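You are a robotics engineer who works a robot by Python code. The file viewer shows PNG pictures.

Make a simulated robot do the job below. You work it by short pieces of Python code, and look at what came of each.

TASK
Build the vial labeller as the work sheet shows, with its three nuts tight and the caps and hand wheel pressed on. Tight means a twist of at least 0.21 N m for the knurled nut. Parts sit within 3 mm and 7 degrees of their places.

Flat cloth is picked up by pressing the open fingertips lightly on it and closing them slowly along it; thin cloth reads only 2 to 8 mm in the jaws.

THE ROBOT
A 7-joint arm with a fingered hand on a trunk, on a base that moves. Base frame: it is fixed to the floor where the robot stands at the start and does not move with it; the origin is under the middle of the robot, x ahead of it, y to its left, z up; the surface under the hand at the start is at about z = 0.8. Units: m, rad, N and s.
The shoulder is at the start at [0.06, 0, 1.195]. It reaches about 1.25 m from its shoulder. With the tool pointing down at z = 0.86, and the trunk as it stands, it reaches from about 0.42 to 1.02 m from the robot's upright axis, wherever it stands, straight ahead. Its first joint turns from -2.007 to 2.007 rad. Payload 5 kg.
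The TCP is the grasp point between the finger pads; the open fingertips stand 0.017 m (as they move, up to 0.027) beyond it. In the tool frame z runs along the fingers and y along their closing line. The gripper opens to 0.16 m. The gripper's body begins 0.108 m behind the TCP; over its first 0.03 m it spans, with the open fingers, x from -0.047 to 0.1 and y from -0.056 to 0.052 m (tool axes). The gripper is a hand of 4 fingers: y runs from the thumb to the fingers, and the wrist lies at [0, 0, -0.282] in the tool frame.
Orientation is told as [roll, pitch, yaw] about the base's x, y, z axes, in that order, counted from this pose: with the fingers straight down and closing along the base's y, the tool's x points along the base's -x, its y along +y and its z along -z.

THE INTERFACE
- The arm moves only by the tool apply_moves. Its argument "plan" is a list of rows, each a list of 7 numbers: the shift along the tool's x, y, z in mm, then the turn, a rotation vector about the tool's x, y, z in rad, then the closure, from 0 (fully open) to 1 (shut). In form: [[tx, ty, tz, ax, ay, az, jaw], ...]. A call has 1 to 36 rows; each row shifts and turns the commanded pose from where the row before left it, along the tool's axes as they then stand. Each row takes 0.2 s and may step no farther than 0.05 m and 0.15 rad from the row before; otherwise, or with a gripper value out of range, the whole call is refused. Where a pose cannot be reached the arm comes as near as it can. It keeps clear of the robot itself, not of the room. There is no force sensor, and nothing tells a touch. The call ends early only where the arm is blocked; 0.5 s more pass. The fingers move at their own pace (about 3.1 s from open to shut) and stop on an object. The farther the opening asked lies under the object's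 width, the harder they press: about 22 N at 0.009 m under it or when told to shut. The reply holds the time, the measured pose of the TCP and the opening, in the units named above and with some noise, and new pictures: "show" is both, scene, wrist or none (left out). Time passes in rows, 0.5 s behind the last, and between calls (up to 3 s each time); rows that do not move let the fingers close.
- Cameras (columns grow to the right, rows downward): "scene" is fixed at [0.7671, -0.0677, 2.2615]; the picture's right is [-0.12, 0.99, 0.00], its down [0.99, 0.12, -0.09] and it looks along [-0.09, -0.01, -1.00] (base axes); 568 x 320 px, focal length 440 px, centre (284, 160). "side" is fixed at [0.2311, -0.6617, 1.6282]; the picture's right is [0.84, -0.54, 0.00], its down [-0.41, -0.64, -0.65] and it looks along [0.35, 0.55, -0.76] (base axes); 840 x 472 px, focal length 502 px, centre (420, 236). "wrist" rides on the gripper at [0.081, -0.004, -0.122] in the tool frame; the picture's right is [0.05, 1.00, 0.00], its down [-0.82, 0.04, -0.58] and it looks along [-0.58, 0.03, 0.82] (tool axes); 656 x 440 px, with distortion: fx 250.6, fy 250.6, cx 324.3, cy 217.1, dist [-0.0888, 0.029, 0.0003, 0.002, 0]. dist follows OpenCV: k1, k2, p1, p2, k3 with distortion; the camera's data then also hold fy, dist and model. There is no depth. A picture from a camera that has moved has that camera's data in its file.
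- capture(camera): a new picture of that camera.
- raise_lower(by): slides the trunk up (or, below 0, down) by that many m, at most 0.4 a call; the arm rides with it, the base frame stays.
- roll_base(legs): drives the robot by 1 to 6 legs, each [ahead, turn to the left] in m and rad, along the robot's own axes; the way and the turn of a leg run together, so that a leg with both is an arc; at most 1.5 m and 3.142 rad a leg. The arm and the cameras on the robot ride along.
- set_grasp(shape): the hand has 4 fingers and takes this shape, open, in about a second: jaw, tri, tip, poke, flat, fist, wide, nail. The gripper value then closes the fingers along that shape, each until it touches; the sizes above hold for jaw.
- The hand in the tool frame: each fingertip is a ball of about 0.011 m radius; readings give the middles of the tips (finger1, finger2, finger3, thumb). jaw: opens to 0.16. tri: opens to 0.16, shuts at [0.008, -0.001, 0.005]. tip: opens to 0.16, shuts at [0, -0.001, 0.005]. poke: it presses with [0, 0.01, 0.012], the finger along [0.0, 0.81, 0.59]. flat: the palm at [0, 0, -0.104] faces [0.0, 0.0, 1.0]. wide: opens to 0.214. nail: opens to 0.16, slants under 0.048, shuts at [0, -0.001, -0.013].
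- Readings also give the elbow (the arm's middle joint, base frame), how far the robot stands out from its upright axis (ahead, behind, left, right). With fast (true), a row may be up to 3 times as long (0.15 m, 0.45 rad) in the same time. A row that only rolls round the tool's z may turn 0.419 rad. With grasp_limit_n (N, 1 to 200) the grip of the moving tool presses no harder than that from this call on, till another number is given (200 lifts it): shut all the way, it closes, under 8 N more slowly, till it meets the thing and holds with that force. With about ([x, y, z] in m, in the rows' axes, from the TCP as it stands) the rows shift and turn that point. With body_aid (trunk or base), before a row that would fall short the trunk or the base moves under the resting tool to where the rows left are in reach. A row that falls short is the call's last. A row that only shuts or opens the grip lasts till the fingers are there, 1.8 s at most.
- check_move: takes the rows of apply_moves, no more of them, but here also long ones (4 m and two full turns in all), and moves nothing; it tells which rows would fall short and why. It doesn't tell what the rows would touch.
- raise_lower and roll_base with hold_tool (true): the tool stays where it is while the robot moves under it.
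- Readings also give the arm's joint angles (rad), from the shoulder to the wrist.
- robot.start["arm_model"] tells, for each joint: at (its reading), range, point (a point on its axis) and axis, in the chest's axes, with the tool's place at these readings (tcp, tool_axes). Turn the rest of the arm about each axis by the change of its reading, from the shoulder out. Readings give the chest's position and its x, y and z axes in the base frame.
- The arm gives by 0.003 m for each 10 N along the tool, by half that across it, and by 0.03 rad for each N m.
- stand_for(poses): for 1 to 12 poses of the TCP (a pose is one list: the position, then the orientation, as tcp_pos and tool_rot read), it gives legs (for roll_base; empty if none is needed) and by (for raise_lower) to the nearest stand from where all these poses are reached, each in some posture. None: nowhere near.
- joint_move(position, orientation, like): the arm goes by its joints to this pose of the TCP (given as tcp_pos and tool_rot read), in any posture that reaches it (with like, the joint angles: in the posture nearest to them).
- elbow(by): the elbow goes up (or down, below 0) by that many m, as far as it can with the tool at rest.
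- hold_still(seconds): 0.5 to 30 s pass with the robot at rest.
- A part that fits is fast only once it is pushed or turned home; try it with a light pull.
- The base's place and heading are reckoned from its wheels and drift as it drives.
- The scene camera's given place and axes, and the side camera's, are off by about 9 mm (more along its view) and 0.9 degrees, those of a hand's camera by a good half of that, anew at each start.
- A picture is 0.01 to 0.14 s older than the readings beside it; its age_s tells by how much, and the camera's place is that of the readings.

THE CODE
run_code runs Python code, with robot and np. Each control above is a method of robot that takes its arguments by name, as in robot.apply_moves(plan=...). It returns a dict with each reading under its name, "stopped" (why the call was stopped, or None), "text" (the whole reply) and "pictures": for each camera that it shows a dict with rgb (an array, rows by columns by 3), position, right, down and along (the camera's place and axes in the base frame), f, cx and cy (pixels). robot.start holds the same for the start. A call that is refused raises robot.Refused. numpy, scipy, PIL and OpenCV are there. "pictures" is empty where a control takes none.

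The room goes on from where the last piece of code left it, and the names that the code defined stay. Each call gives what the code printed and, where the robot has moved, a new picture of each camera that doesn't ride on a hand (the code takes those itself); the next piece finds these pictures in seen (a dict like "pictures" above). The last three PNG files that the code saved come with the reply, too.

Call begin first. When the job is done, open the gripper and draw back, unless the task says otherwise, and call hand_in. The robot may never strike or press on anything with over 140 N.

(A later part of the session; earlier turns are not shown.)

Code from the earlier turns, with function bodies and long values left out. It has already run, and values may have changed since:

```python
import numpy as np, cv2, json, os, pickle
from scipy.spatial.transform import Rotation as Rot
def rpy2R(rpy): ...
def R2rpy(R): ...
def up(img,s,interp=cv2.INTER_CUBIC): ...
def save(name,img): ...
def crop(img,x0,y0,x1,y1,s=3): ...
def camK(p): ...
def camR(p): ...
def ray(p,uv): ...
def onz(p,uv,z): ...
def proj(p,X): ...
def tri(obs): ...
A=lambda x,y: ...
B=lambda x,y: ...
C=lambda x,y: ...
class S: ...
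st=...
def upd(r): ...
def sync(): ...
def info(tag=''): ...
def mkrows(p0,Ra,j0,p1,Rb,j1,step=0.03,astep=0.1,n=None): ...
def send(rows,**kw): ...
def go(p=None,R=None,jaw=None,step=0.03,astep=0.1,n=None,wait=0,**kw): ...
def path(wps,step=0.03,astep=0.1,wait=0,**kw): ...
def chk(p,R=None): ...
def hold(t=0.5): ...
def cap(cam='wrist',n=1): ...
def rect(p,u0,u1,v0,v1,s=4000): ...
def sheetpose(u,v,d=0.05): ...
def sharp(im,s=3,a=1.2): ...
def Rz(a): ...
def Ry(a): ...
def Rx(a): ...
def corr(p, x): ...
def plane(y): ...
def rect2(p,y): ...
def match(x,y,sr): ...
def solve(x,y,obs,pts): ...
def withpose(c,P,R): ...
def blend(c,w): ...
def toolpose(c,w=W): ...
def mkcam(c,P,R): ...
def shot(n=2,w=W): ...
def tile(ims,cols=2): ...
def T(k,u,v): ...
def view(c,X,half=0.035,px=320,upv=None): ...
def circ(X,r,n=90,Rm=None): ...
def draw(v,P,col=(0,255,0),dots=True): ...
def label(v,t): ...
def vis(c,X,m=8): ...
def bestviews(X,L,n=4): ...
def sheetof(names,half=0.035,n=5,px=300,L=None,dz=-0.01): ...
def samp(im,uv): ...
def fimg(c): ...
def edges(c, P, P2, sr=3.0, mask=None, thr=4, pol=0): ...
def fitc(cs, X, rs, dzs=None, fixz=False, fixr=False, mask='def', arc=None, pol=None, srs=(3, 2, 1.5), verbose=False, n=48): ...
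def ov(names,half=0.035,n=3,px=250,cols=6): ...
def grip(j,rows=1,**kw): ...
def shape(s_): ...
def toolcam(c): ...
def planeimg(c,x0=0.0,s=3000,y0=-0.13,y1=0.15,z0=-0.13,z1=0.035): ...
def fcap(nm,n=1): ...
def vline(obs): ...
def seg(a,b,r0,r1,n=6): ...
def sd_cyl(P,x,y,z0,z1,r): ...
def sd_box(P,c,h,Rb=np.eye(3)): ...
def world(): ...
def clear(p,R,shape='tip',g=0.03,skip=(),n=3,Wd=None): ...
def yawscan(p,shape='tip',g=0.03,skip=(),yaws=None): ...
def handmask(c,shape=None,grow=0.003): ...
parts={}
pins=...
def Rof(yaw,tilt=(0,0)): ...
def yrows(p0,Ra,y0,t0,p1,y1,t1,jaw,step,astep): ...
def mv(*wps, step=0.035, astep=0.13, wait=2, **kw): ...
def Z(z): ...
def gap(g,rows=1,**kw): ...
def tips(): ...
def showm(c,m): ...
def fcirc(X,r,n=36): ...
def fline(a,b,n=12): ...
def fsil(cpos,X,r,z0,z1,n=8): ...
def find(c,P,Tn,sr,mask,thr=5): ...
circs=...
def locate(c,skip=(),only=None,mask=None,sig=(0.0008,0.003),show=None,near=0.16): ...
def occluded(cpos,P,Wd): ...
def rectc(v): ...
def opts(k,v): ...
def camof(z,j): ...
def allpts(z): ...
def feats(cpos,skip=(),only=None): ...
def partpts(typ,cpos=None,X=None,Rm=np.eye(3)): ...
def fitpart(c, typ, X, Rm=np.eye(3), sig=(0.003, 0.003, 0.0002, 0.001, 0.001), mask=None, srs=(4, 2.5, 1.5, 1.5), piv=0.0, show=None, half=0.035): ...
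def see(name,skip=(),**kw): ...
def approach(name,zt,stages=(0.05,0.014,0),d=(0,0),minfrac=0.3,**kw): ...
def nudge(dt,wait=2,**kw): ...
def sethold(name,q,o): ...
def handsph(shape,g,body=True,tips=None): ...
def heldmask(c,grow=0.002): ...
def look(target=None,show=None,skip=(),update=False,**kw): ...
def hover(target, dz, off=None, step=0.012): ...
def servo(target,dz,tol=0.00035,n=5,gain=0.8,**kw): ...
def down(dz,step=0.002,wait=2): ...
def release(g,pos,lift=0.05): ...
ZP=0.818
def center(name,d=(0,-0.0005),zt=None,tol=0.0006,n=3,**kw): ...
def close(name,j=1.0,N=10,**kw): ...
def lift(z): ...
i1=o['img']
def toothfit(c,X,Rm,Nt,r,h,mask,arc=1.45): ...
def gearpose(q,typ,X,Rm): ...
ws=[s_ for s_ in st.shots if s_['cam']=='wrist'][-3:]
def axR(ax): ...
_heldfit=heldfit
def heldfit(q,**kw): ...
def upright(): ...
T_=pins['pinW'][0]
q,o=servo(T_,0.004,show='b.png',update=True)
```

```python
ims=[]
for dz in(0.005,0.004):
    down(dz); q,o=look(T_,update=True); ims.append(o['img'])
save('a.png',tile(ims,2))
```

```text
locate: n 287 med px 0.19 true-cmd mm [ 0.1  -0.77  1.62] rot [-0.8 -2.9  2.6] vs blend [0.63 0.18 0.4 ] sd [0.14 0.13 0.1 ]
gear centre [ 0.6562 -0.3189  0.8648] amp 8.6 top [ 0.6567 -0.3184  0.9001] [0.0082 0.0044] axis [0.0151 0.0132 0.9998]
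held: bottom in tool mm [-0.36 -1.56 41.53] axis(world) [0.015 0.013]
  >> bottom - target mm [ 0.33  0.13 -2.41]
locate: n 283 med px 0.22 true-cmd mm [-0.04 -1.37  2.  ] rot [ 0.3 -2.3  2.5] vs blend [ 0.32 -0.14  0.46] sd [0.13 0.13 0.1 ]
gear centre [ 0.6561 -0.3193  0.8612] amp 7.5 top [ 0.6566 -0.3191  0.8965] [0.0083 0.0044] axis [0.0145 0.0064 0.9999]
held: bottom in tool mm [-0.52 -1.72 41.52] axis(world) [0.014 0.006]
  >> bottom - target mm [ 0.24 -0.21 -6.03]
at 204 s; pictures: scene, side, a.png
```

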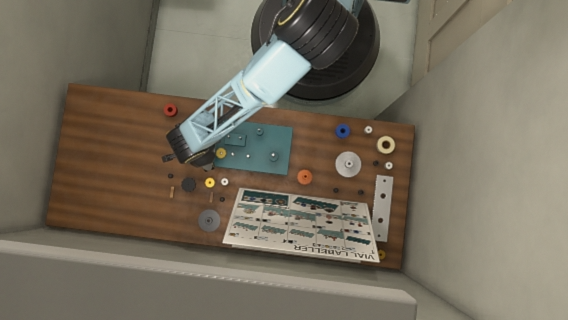

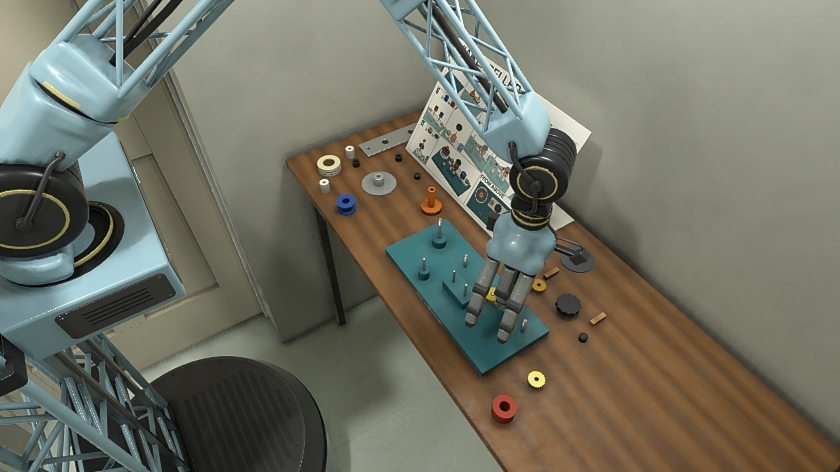

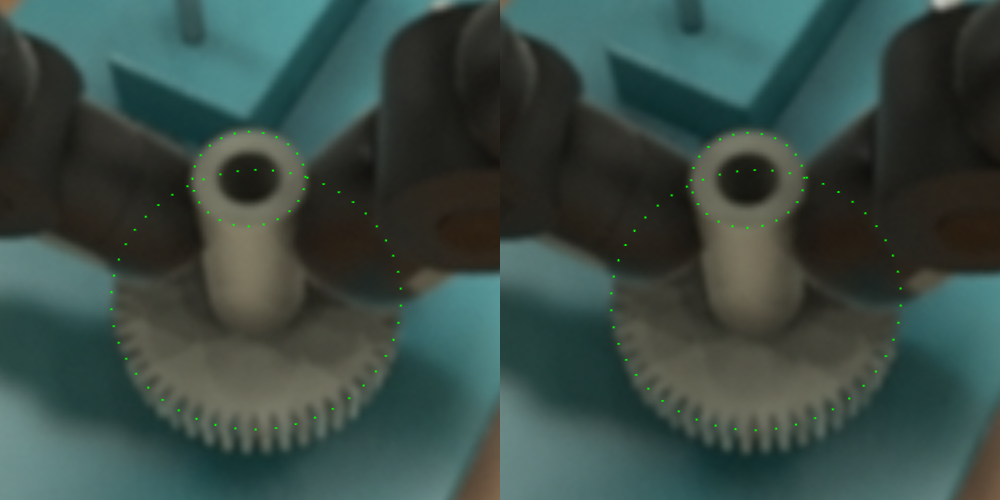

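```python
qy=[s_ for s_ in st.shots if s_['cam']=='wrist' and abs(s_['cmd'][0][1]+0.279)<0.003 and abs(s_['cmd'][0][0]-0.656)<0.003][-1]
qy=locate(qy,skip=('gearW',))
for Nt in(30,32,34):
    print(Nt,toothfit(qy,parts['gearY'][0],np.eye(3),Nt,0.016,0.0108,handmask(qy),arc=3.1))
_,_,phY=toothfit(qy,parts['gearY'][0],np.eye(3),32,0.016,0.0108,handmask(qy),arc=3.1)
down(0.018,0.004); q,o=look(T_,update=True)
def meshturn(phG,phY,side):
    # side=-1: gear lies at -y of the yellow gear
    a=side*np.pi/2-0.003; sy=((phY-a)*0.016+np.pi/2000)%(np.pi/1000)-np.pi/2000      # yellow tooth offset, ccw
    want=a+np.pi-(sy+np.pi/2000)/0.024
    return ((want-phG)+np.pi/48)%(2*np.pi/48)-np.pi/48
d=meshturn(o['ph'],phY,-1); print(np.degrees(d))
mv((None,np.degrees(st.yaw+d)),wait=3); q,o=look(T_,update=True); print(np.degrees(meshturn(o['ph'],phY,-1)))
ims=[]
for dz in(0.005,0.003):
    down(dz); q,o=look(T_,update=True); ims.append(o['img']); print(o['X'])
save('a.png',tile(ims,2))
```

```text
locate: n 375 med px 0.23 true-cmd mm [ 0.31 -0.68  2.41] rot [-1.9 -0.9  1.7] vs blend [ 0.24 -0.6   0.69] sd [0.09 0.09 0.09]
30 (array([ 0.6561, -0.2783,  0.8288]), np.float64(5.804807731313875), np.float64(0.08585062359517101))
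32 (array([ 0.656 , -0.2798,  0.8288]), np.float64(12.89875153279332), np.float64(-0.024378580138082428))
34 (array([ 0.6547, -0.2796,  0.8288]), np.float64(5.228209191113546), np.float64(-0.030364320839181665))
locate: n 271 med px 0.24 true-cmd mm [-0.08 -1.25  2.12] rot [-1.5 -2.2  2.7] vs blend [ 0.03 -0.57  0.17] sd [0.11 0.11 0.09]
gear centre [ 0.6559 -0.319   0.8433] amp 9.2 top [ 0.6566 -0.319   0.8786] [0.0083 0.0044] axis [0.021  0.0003 0.9998]
held: bottom in tool mm [-0.87 -1.63 41.52] axis(world) [0.021 0.   ]
  >> bottom - target mm [ -0.03   0.11 -23.9 ]
1.2197252998135415
locate: n 283 med px 0.24 true-cmd mm [-0.1  -1.32  1.92] rot [-1.1 -2.6 -1. ] vs blend [ 0.08 -0.6   0.12] sd [0.11 0.11 0.09]
gear centre [ 0.6561 -0.3188  0.8431] amp 9.6 top [ 0.6566 -0.3191  0.8784] [0.0083 0.0044] axis [ 0.0155 -0.0086  0.9998]
held: bottom in tool mm [-1.12 -2.02 41.51] axis(world) [ 0.015 -0.009]
  >> bottom - target mm [  0.19   0.44 -24.11]
0.7764265648527487
locate: n 285 med px 0.29 true-cmd mm [-0.01 -1.16  1.98] rot [-1.8 -1.9 -0.8] vs blend [ 0.45 -0.73  0.43] sd [0.1  0.1  0.09]
gear centre [ 0.6558 -0.3186  0.8382] amp 10.7 top [ 0.6567 -0.319   0.8735] [0.0083 0.0044] axis [ 0.0251 -0.0106  0.9996]
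held: bottom in tool mm [-1.37 -1.66 41.52] axis(world) [ 0.025 -0.011]
  >> bottom - target mm [ -0.18   0.64 -29.04]
[ 0.6555 -0.3185  0.8277]
locate: n 289 med px 0.27 true-cmd mm [-0.18 -1.18  1.73] rot [-1.5 -3.2 -1.3] vs blend [-0.01 -0.1   0.3 ] sd [0.1  0.1  0.08]
gear centre [ 0.6558 -0.3185  0.8349] amp 11.0 top [ 0.6564 -0.319   0.8702] [0.0082 0.0044] axis [ 0.0186 -0.0135  0.9997]
held: bottom in tool mm [-1.42 -1.85 41.51] axis(world) [ 0.019 -0.013]
  >> bottom - target mm [ -0.15   0.77 -32.29]
[ 0.6556 -0.3184  0.8244]
at 208 s; pictures: scene, side, a.png
```

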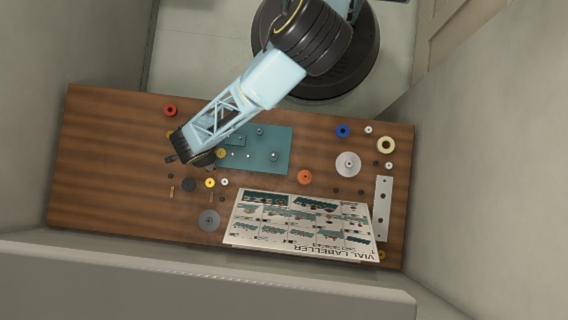

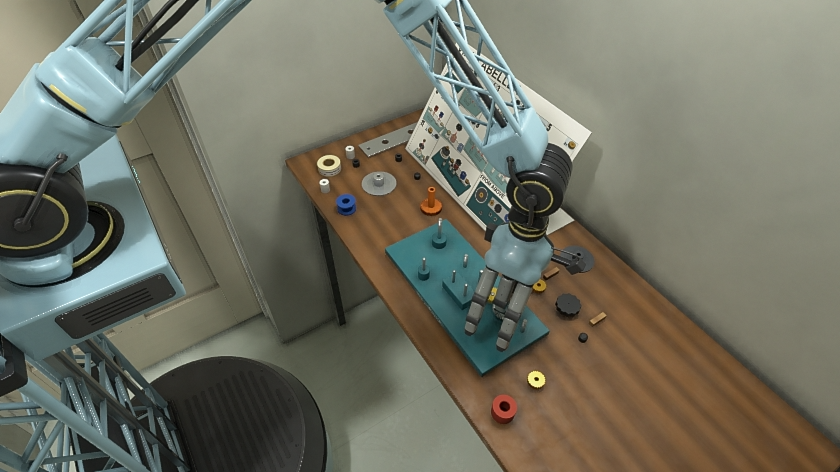

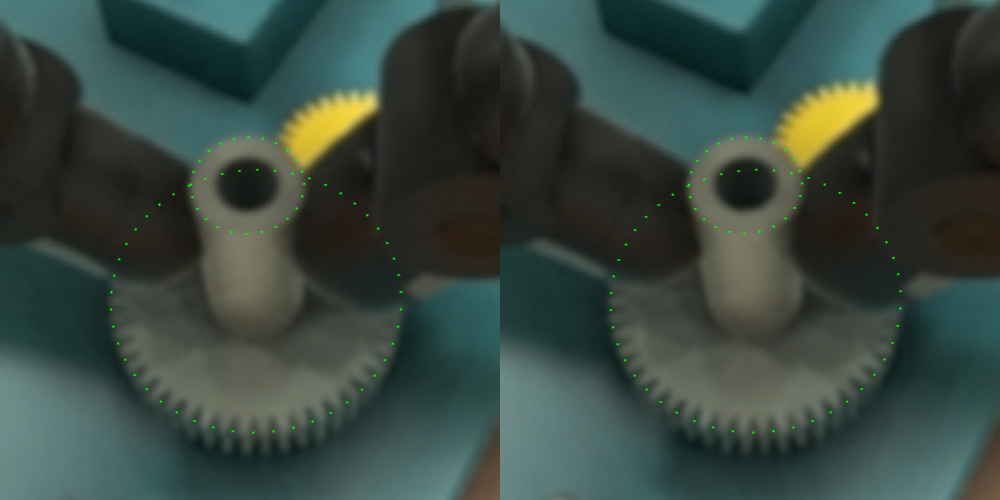

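```python
down(0.006); q,o=look(T_,update=True); i1=o['img']
release(0.03,[*T_[:2],ZP],0.045); pinW=pins.pop('pinW')
q,o=see('gearW',sig=(0.0002,0.0002,0.003,0.01,0.01)); print(o['R'][:,2]); save('a.png',tile([i1,o['img']],2)); save('b.png',up(q['rgb'][80:300,200:460],4))
```

```text
locate: n 285 med px 0.30 true-cmd mm [-0.16 -0.92  1.73] rot [-2.  -2.3 -0.6] vs blend [ 0.51 -0.47 -0.06] sd [0.09 0.09 0.08]
gear centre [ 0.6558 -0.3187  0.8289] amp 12.2 top [ 0.6563 -0.3187  0.8642] [0.0083 0.0044] axis [0.0143 0.0017 0.9999]
held: bottom in tool mm [-0.84 -1.68 41.53] axis(world) [0.014 0.002]
  >> bottom - target mm [ -0.06   0.41 -38.3 ]
locate: n 303 med px 0.18 true-cmd mm [-0.93 -1.45  2.1 ] rot [ 0.2 -2.8 -2. ] vs blend [ 0.03 -0.46  0.5 ] sd [0.15 0.15 0.11]
gearW seen at [ 0.6559 -0.3192  0.8164] moved mm [ 0.19 -0.  ] med 0.21 n 105/153 frac 0.56
[0.0044 0.0047 1.    ]
at 213 s; pictures: scene, side, a.png, b.png
```

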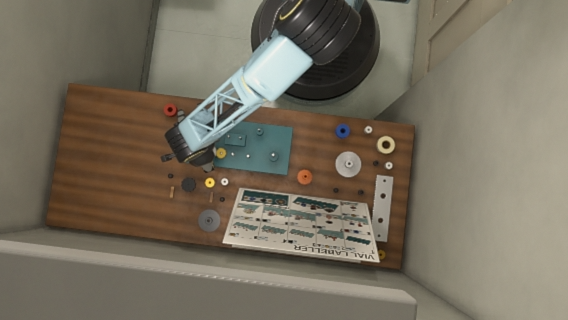

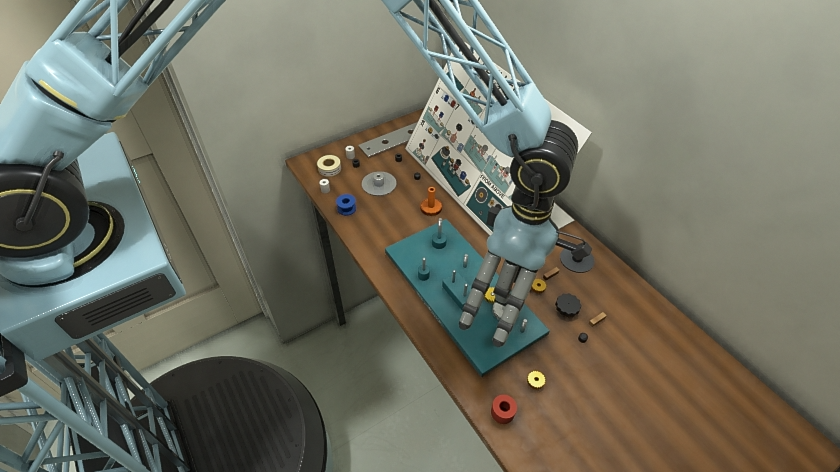

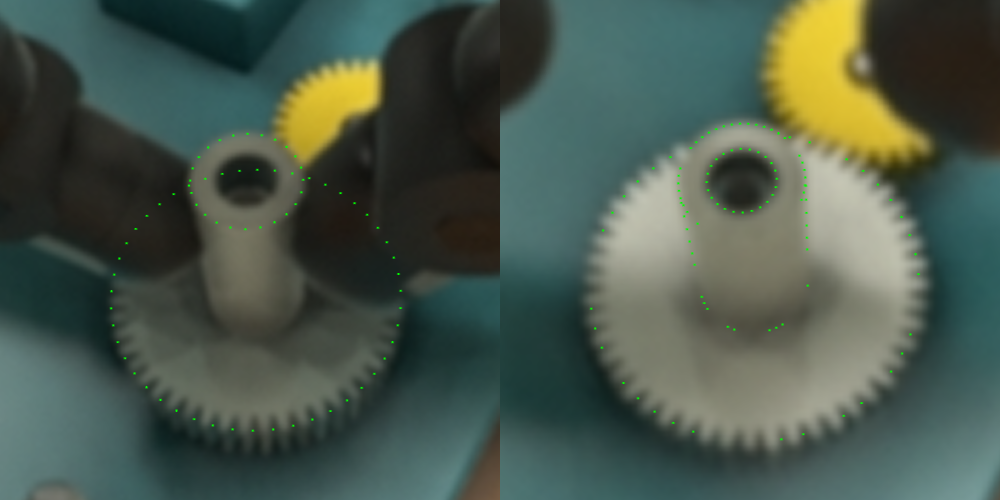

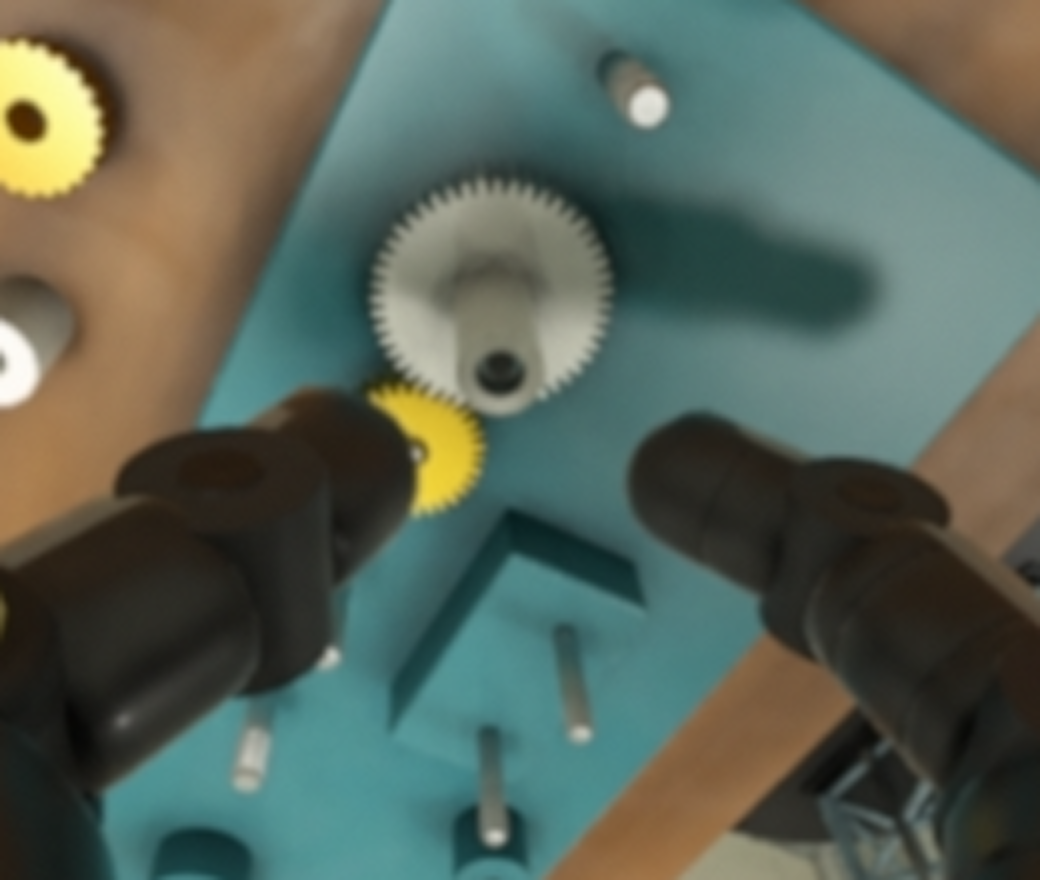

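```python
def center(name,d=(0,-0.0005),tol=0.0006,n=3,zt=None,**kw):
    for i in range(n):
        q,o=see(name,**kw); e=o['X']-(q['P']+q['R']@[d[0],d[1],0.005]); e[2]=0 if zt is None else zt-q['P'][2]; et=q['R'].T@e
        print('  part off the pinch (tool mm)',np.round(et*1e3,2),'tcp z',round(q['P'][2],4))
        if abs(et[0])<tol and abs(et[1])<2*tol and abs(e[2])<0.001: break
        if i<n-1: mv(st.p+0.8*e,wait=3)
    return q,o
X=parts['gearO'][0]
mv(Z(0.96),([0.64,-0.15,0.97],-120,(-0.05,0)),([X[0]-0.02,X[1],0.96],10),([X[0],X[1],0.92],10)); print(st.r['elbow'],st.r['joint angles'])
print(clear(X+[0,0,0.056],st.R,'tip',0.03,('gearO','table')))
q,o=approach('gearO',0.856,stages=(0.04,0))
q,o=center('gearO')
q,o=close('gearO',N=10); i1=o['img']
q,o=lift(0.92); save('c.png',tile([i1,o['img']],2))
```

```text
[0.4017, -0.117, 1.5427] [0.384, 0.728, 0.475, 1.864, -0.435, 0.663, -1.41]
[(32.1, 'cap1.0'), (33.0, 'plate'), (35.6, 'reel.1')]
locate: n 135 med px 0.20 true-cmd mm [ 0.08 -1.21  1.05] rot [-2.1 -1.3 -0.2] vs blend [-0.02 -0.36  0.25] sd [0.11 0.23 0.17]
gearO seen at [0.6997 0.0001 0.8001] moved mm [-0.1   0.01] med 0.19 n 111/151 frac 0.68
  part in tool frame mm [ 0.06 -3.39 96.94]
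locate: n 108 med px 0.28 true-cmd mm [ 0.27 -1.07  0.57] rot [-0.6 -2.  -0.6] vs blend [-0.06 -0.4  -0.63] sd [0.08 0.18 0.13]
gearO seen at [ 0.6995 -0.0001  0.8   ] moved mm [-0.34 -0.16] med 0.18 n 108/150 frac 0.65
  part in tool frame mm [ 0.58 -2.96 55.39]
locate: n 104 med px 0.23 true-cmd mm [ 0.29 -1.17  0.63] rot [-0.2 -1.3 -0.8] vs blend [-0.03 -0.5  -0.57] sd [0.08 0.17 0.13]
gearO seen at [ 0.6995 -0.0002  0.8001] moved mm [ 0.01 -0.12] med 0.16 n 106/150 frac 0.64
  part off the pinch (tool mm) [ 0.5  -0.01 -0.  ] tcp z 0.8556
gap 0.0113 [[30.1, 104.9, 0.0], [0.0, 15.1, 5.7], [-30.4, 105.2, -0.4], [0.3, -19.9, 3.7]]
locate: n 93 med px 0.27 true-cmd mm [ 0.23 -1.32  0.52] rot [-0.  -1.3 -0.9] vs blend [-0.09 -0.58 -0.61] sd [0.09 0.18 0.15]
gearO seen at [ 0.7    -0.0006  0.8002] moved mm [ 0.45 -0.54] med 0.32 n 72/150 frac 0.36
  part in tool [ 0.11 -3.36 55.19]
gap 0.0113 [[30.0, 94.5, 4.7], [0.0, 15.1, 5.7], [-29.3, 99.8, 3.6], [0.3, -19.9, 3.7]]
locate: n 149 med px 0.21 true-cmd mm [-0.02 -0.51  1.16] rot [-2.9 -3.3 -0.3] vs blend [0.37 0.1  0.59] sd [0.16 0.27 0.2 ]
gear centre [ 0.7004 -0.0004  0.8764] amp 6.7 top [0.7    0.0004 0.9278] [0.0081 0.0044] axis [-0.0075  0.0143  0.9999]
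held: bottom in tool mm [-0.39 -3.98 55.16] axis(world) [-0.007  0.014]
at 228 s; pictures: scene, side, a.png, b.png, c.png
```

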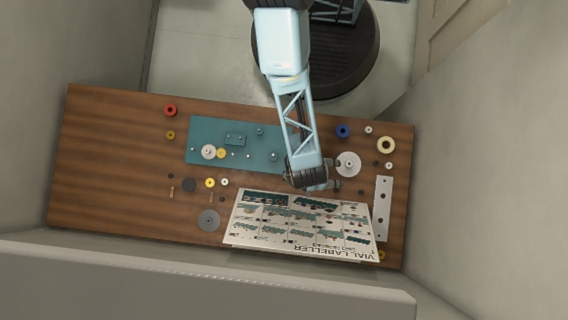

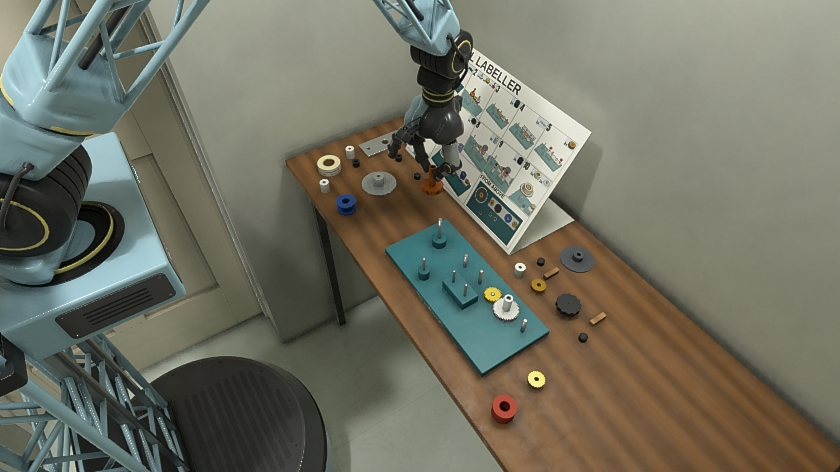

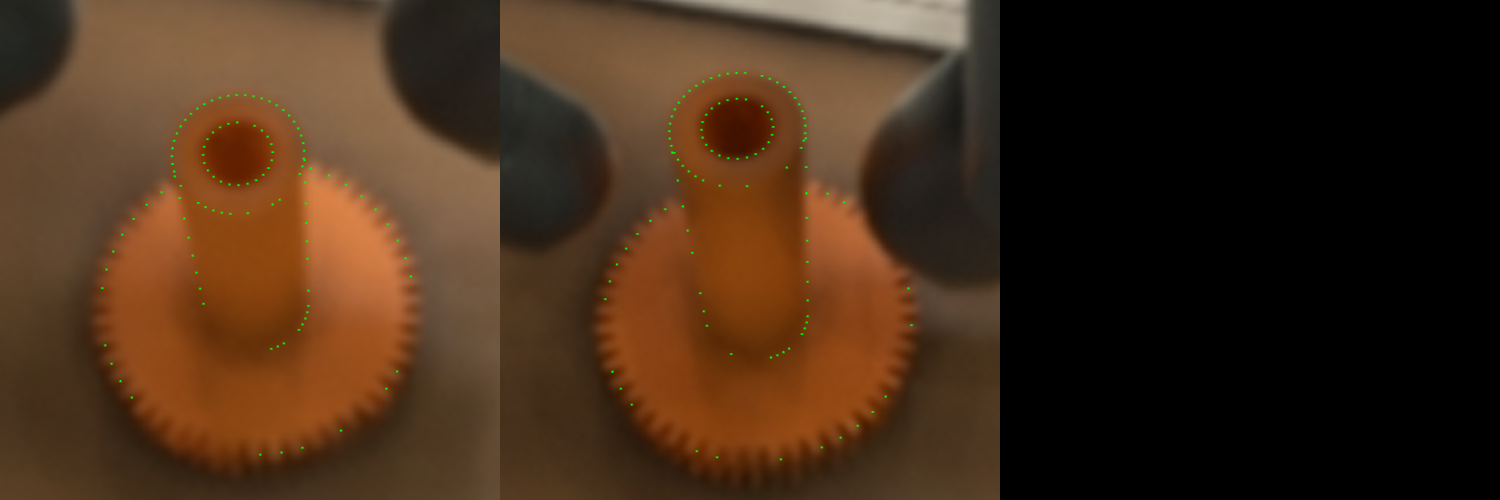

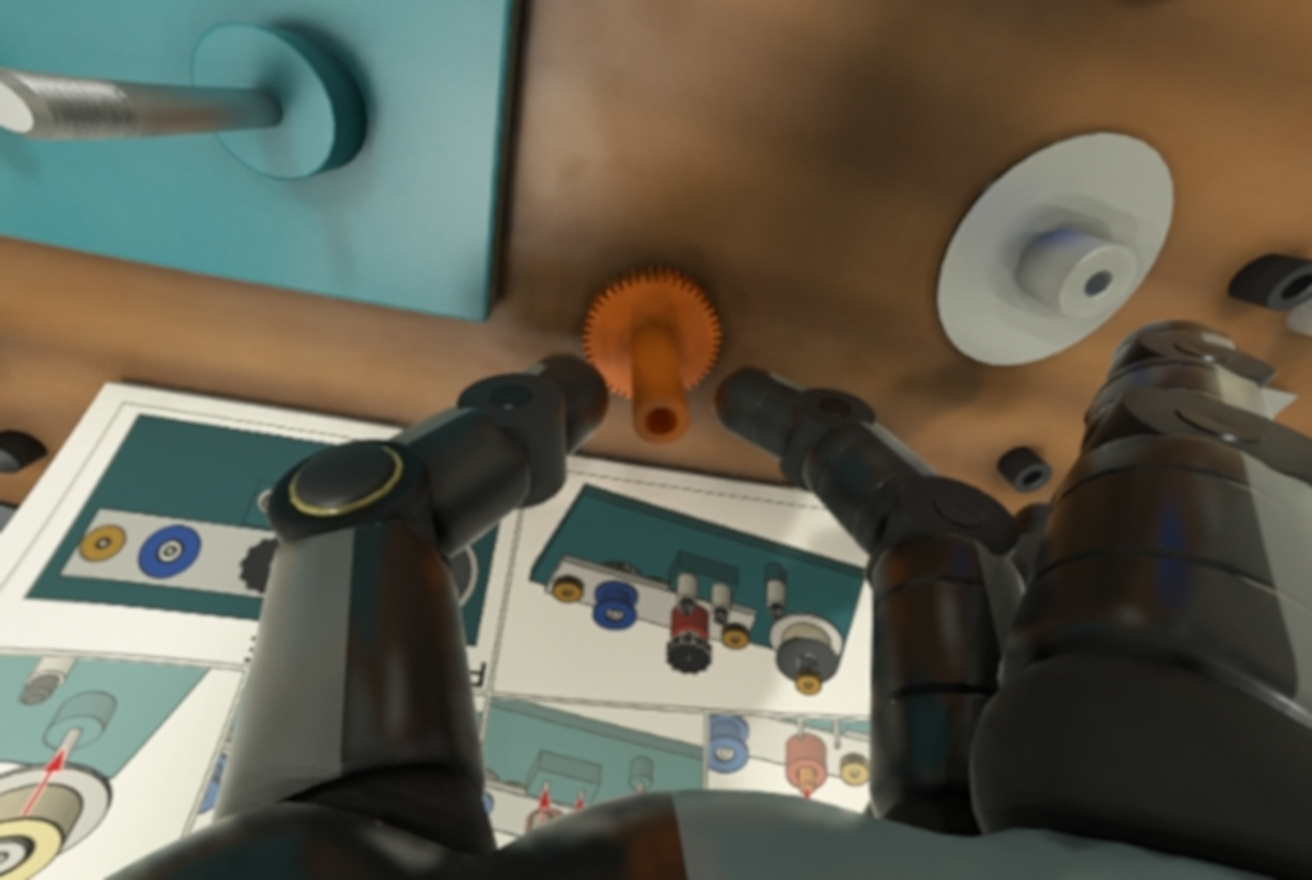

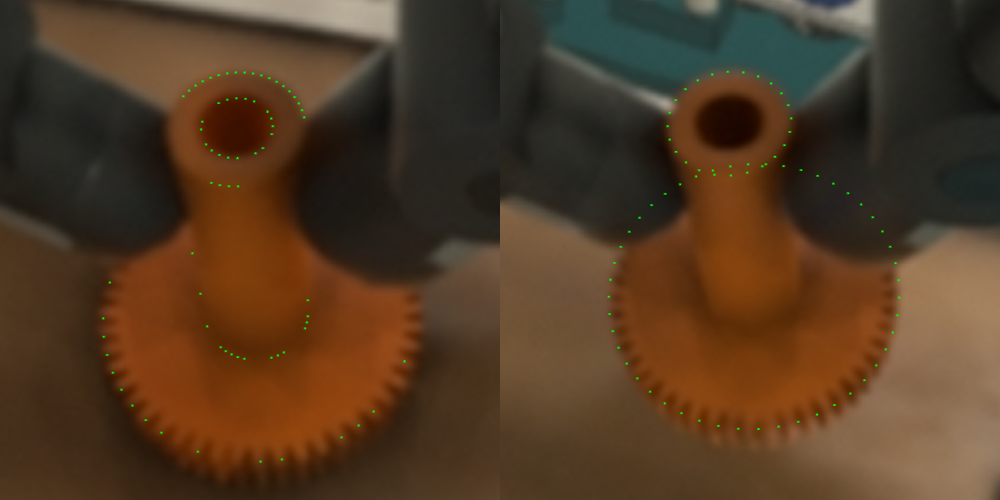

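```python
T_=pins['pinO'][0]; q,o=look(update=True)
for yw in(-45,-38,-30): print(yw,clear(np.r_[T_[:2],ZP+0.055],Rof(np.radians(yw),upright()),'tip',0.03,('pinO','table')))
mv(([0.68,0.0,0.975],None,upright()),([T_[0],T_[1],0.975],-38),step=0.03); q,o=look(T_,update=True,show='a.png')
mv((None,None,upright()),wait=0); hover(T_,0.007,q['P']-q['cmd'][0]); q,o=servo(T_,0.004,tol=0.0005,gain=0.6,show='b.png',update=True); save('c.png',o['img'])
```

```text
locate: n 148 med px 0.23 true-cmd mm [-0.01 -0.48  1.15] rot [-3.  -3.3 -0.3] vs blend [0.38 0.12 0.57] sd [0.16 0.28 0.2 ]
gear centre [ 0.7003 -0.0002  0.8764] amp 6.8 top [0.7    0.0004 0.9278] [0.008  0.0044] axis [-0.0068  0.0108  0.9999]
held: bottom in tool mm [-0.39 -3.78 55.17] axis(world) [-0.007  0.011]
-45 [(14.7, 'pinC'), (19.4, 'block'), (24.9, 'stud1')]
-38 [(18.1, 'pinC'), (20.4, 'block'), (22.3, 'stud1')]
-30 [(19.6, 'stud1'), (22.0, 'block'), (22.4, 'pinC')]
locate: n 250 med px 0.24 true-cmd mm [-0.97 -1.63  0.94] rot [-1.4 -2.6 -4.2] vs blend [-0.79 -0.67 -0.43] sd [0.24 0.25 0.2 ]
gear centre [ 0.6551 -0.2418  0.9311] amp 9.8 top [ 0.6549 -0.2413  0.9825] [0.0082 0.0043] axis [-0.0042  0.0087  1.    ]
held: bottom in tool mm [-0.56 -4.02 55.15] axis(world) [-0.004  0.009]
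  >> bottom - target mm [-0.96 -2.61 64.13]
locate: n 247 med px 0.20 true-cmd mm [-0.47 -0.77  1.59] rot [-3.6 -2.9 -4.6] vs blend [-0.55 -0.25  0.38] sd [0.13 0.16 0.13]
gear centre [ 0.6567 -0.2386  0.8747] amp 10.0 top [ 0.6566 -0.2384  0.9261] [0.0082 0.0043] axis [-0.0019  0.0027  1.    ]
held: bottom in tool mm [-0.54 -4.02 55.15] axis(world) [-0.002  0.003]
  >> bottom - target mm [0.63 0.68 7.65]
locate: n 250 med px 0.21 true-cmd mm [ 0.21 -1.41  1.66] rot [-3.3 -2.7 -4.3] vs blend [0.27 0.02 0.04] sd [0.13 0.15 0.13]
gear centre [ 0.657  -0.2396  0.8725] amp 9.5 top [ 0.657  -0.2395  0.9239] [0.0082 0.0043] axis [-0.0013  0.002   1.    ]
held: bottom in tool mm [-0.5  -4.01 55.15] axis(world) [-0.001  0.002]
  >> bottom - target mm [ 0.91 -0.33  5.53]
locate: n 239 med px 0.19 true-cmd mm [ 0.16 -1.11  1.61] rot [-4.5 -2.8 -4.4] vs blend [-0.27 -0.65  0.37] sd [0.13 0.15 0.13]
gear centre [ 0.6564 -0.2391  0.8716] amp 9.5 top [ 0.6564 -0.239   0.923 ] [0.0082 0.0043] axis [-0.0015  0.0033  1.    ]
held: bottom in tool mm [-0.52 -4.   55.15] axis(world) [-0.002  0.003]
  >> bottom - target mm [0.33 0.1  4.57]
at 235 s; pictures: scene, side, a.png, b.png, c.png
```

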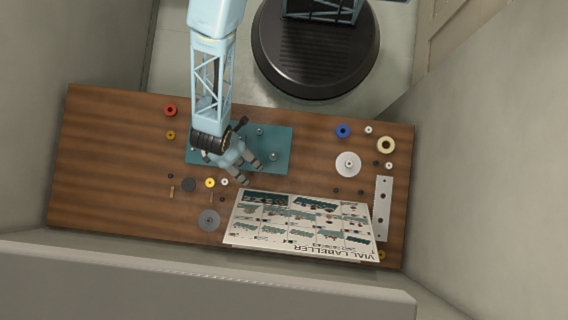

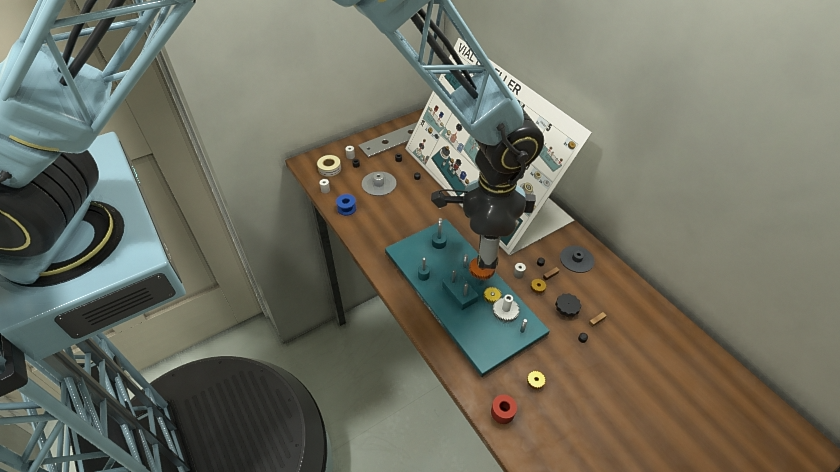

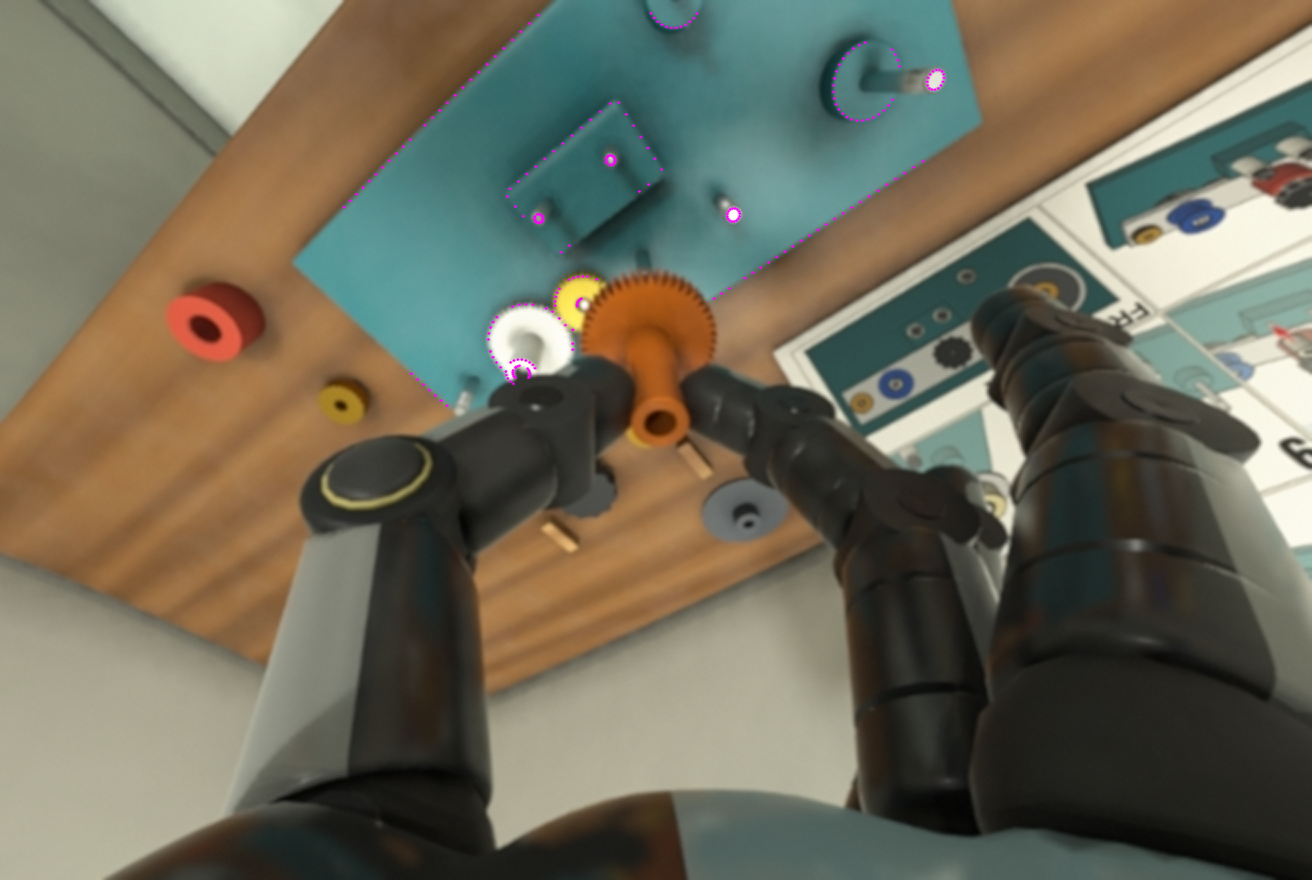

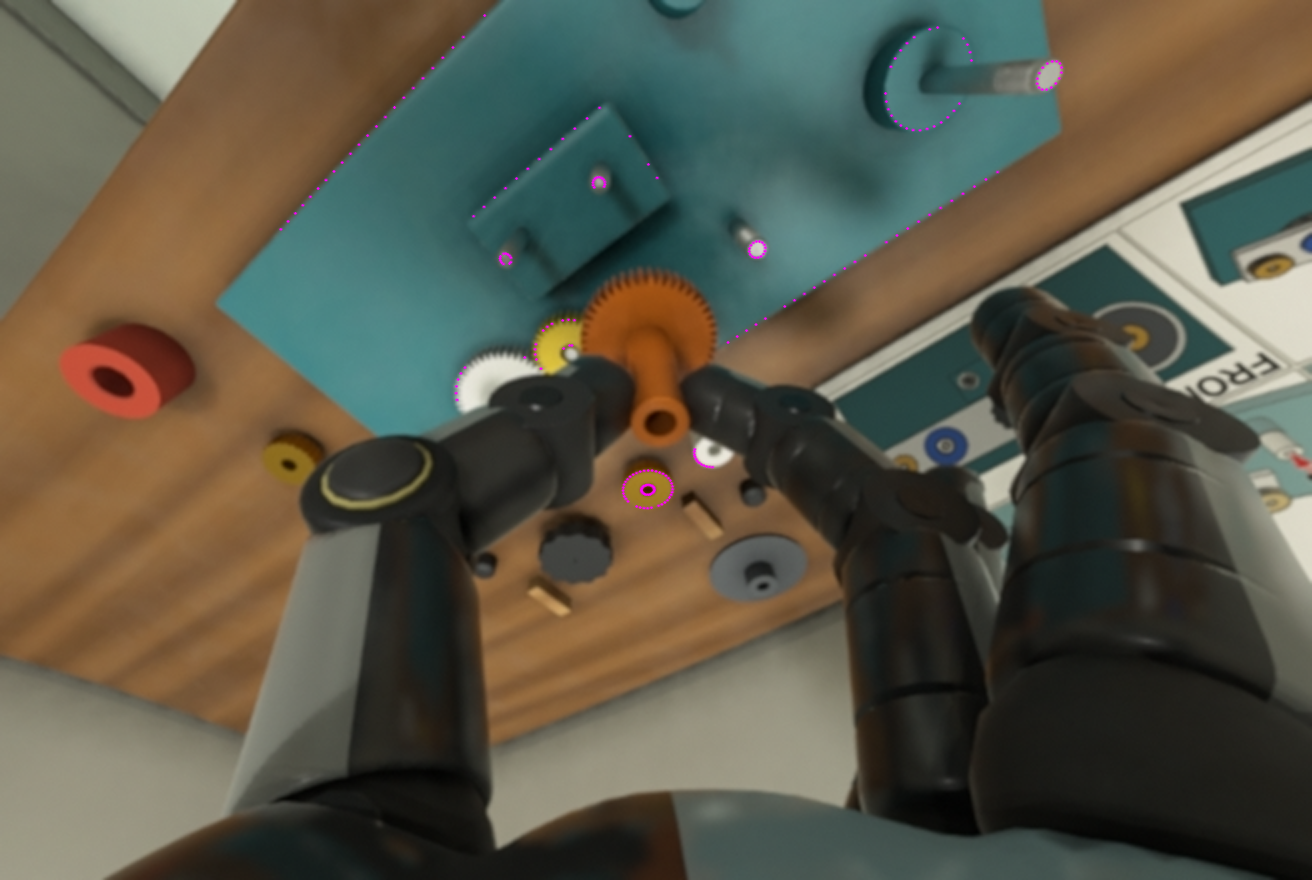

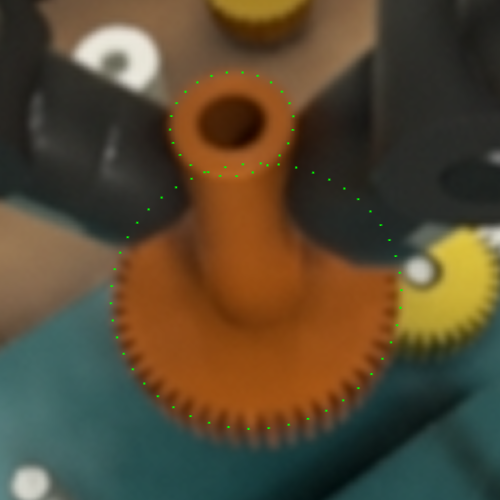

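```python
def insert(T_,steps,lim=0.0015,**kw):
    ims=[]; h0=st.hX.copy()
    for dz in steps:
        down(dz,0.002 if dz<0.008 else 0.004); q,o=look(T_,**kw); ims.append(o['img'])
        lag=(q['P']-st.p)[2]
        if np.linalg.norm(o['tX']-h0)>lim or lag>0.0045: save('a.png',tile(ims,3)); raise RuntimeError('slip or lag')
    save('a.png',tile(ims,3)); return q,o
q,o=insert(T_,(0.005,0.004,0.019),update=True)
_,amp,phY=toothfit(q,parts['gearY'][0],np.eye(3),32,0.016,0.0108,heldmask(q),arc=3.1); print(amp,phY)
d=meshturn(o['ph'],phY,1); print(np.degrees(d))
mv((None,np.degrees(st.yaw+d)),wait=3); q,o=look(T_,update=True); print(np.degrees(meshturn(o['ph'],phY,1)))
q,o=insert(T_,(0.006,o['X'][2]-ZP-0.006),lim=0.002,update=True); print(o['X'])
```

```text
locate: n 230 med px 0.17 true-cmd mm [ 0.01 -1.49  1.54] rot [-4.5 -1.7 -3.6] vs blend [ 0.02 -0.92  1.07] sd [0.12 0.15 0.12]
gear centre [ 0.6562 -0.2395  0.8665] amp 10.0 top [ 0.6562 -0.2393  0.9179] [0.0082 0.0043] axis [-0.0009  0.0029  1.    ]
held: bottom in tool mm [-0.48 -3.98 55.15] axis(world) [-0.001  0.003]
  >> bottom - target mm [ 0.1  -0.23 -0.5 ]
locate: n 237 med px 0.21 true-cmd mm [-0.06 -1.52  0.92] rot [-4.8 -2.3 -5.1] vs blend [ 0.3  -0.89 -0.14] sd [0.12 0.13 0.12]
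gear centre [ 0.6562 -0.2395  0.8619] amp 9.5 top [ 0.6561 -0.2394  0.9133] [0.0082 0.0043] axis [-0.0011  0.0031  1.    ]
held: bottom in tool mm [-0.47 -3.98 55.15] axis(world) [-0.001  0.003]
  >> bottom - target mm [ 0.05 -0.29 -5.12]
locate: n 249 med px 0.18 true-cmd mm [ 0.05 -0.91  2.13] rot [-4.6 -2.4 -3.7] vs blend [ 0.02 -0.21 -0.07] sd [0.09 0.11 0.1 ]
gear centre [ 0.656  -0.2391  0.8441] amp 11.1 top [ 0.6566 -0.2384  0.8955] [0.0081 0.0043] axis [0.0106 0.0144 0.9998]
held: bottom in tool mm [-0.38 -4.48 55.12] axis(world) [0.011 0.014]
  >> bottom - target mm [ -0.22  -0.   -22.91]
2.4186342869856796 -0.01054401258259588
2.774392919668471
locate: n 256 med px 0.21 true-cmd mm [-0.07 -0.52  1.5 ] rot [-4.4 -2.5 -0.1] vs blend [-0.23 -0.13  0.71] sd [0.1  0.12 0.1 ]
gear centre [ 0.6559 -0.239   0.8435] amp 11.2 top [ 0.6564 -0.2379  0.8949] [0.0081 0.0043] axis [0.0108 0.02   0.9997]
held: bottom in tool mm [-0.49 -4.76 55.1 ] axis(world) [0.011 0.02 ]
  >> bottom - target mm [ -0.36   0.08 -23.54]
0.40826840741775117
locate: n 263 med px 0.18 true-cmd mm [-0.15 -0.62  1.4 ] rot [-5.  -2.4 -0.7] vs blend [-0.71 -0.4   0.38] sd [0.08 0.11 0.09]
gear centre [ 0.6558 -0.2391  0.8374] amp 10.8 top [ 0.6564 -0.238   0.8888] [0.0081 0.0043] axis [0.0108 0.0201 0.9997]
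held: bottom in tool mm [-0.49 -4.74 55.1 ] axis(world) [0.011 0.02 ]
  >> bottom - target mm [ -0.43  -0.03 -29.64]
locate: n 247 med px 0.17 true-cmd mm [ 0.34 -1.09  1.98] rot [-3.4 -2.8  0.2] vs blend [0.1  0.13 0.89] sd [0.08 0.1  0.09]
gear centre [ 0.6563 -0.2395  0.829 ] amp 9.5 top [ 0.6569 -0.2385  0.8804] [0.0081 0.0043] axis [0.0114 0.0196 0.9997]
held: bottom in tool mm [-0.47 -4.79 55.1 ] axis(world) [0.011 0.02 ]
  >> bottom - target mm [  0.04  -0.45 -38.03]
[ 0.6562 -0.2397  0.8185]
at 242 s; pictures: scene, side, a.png
```

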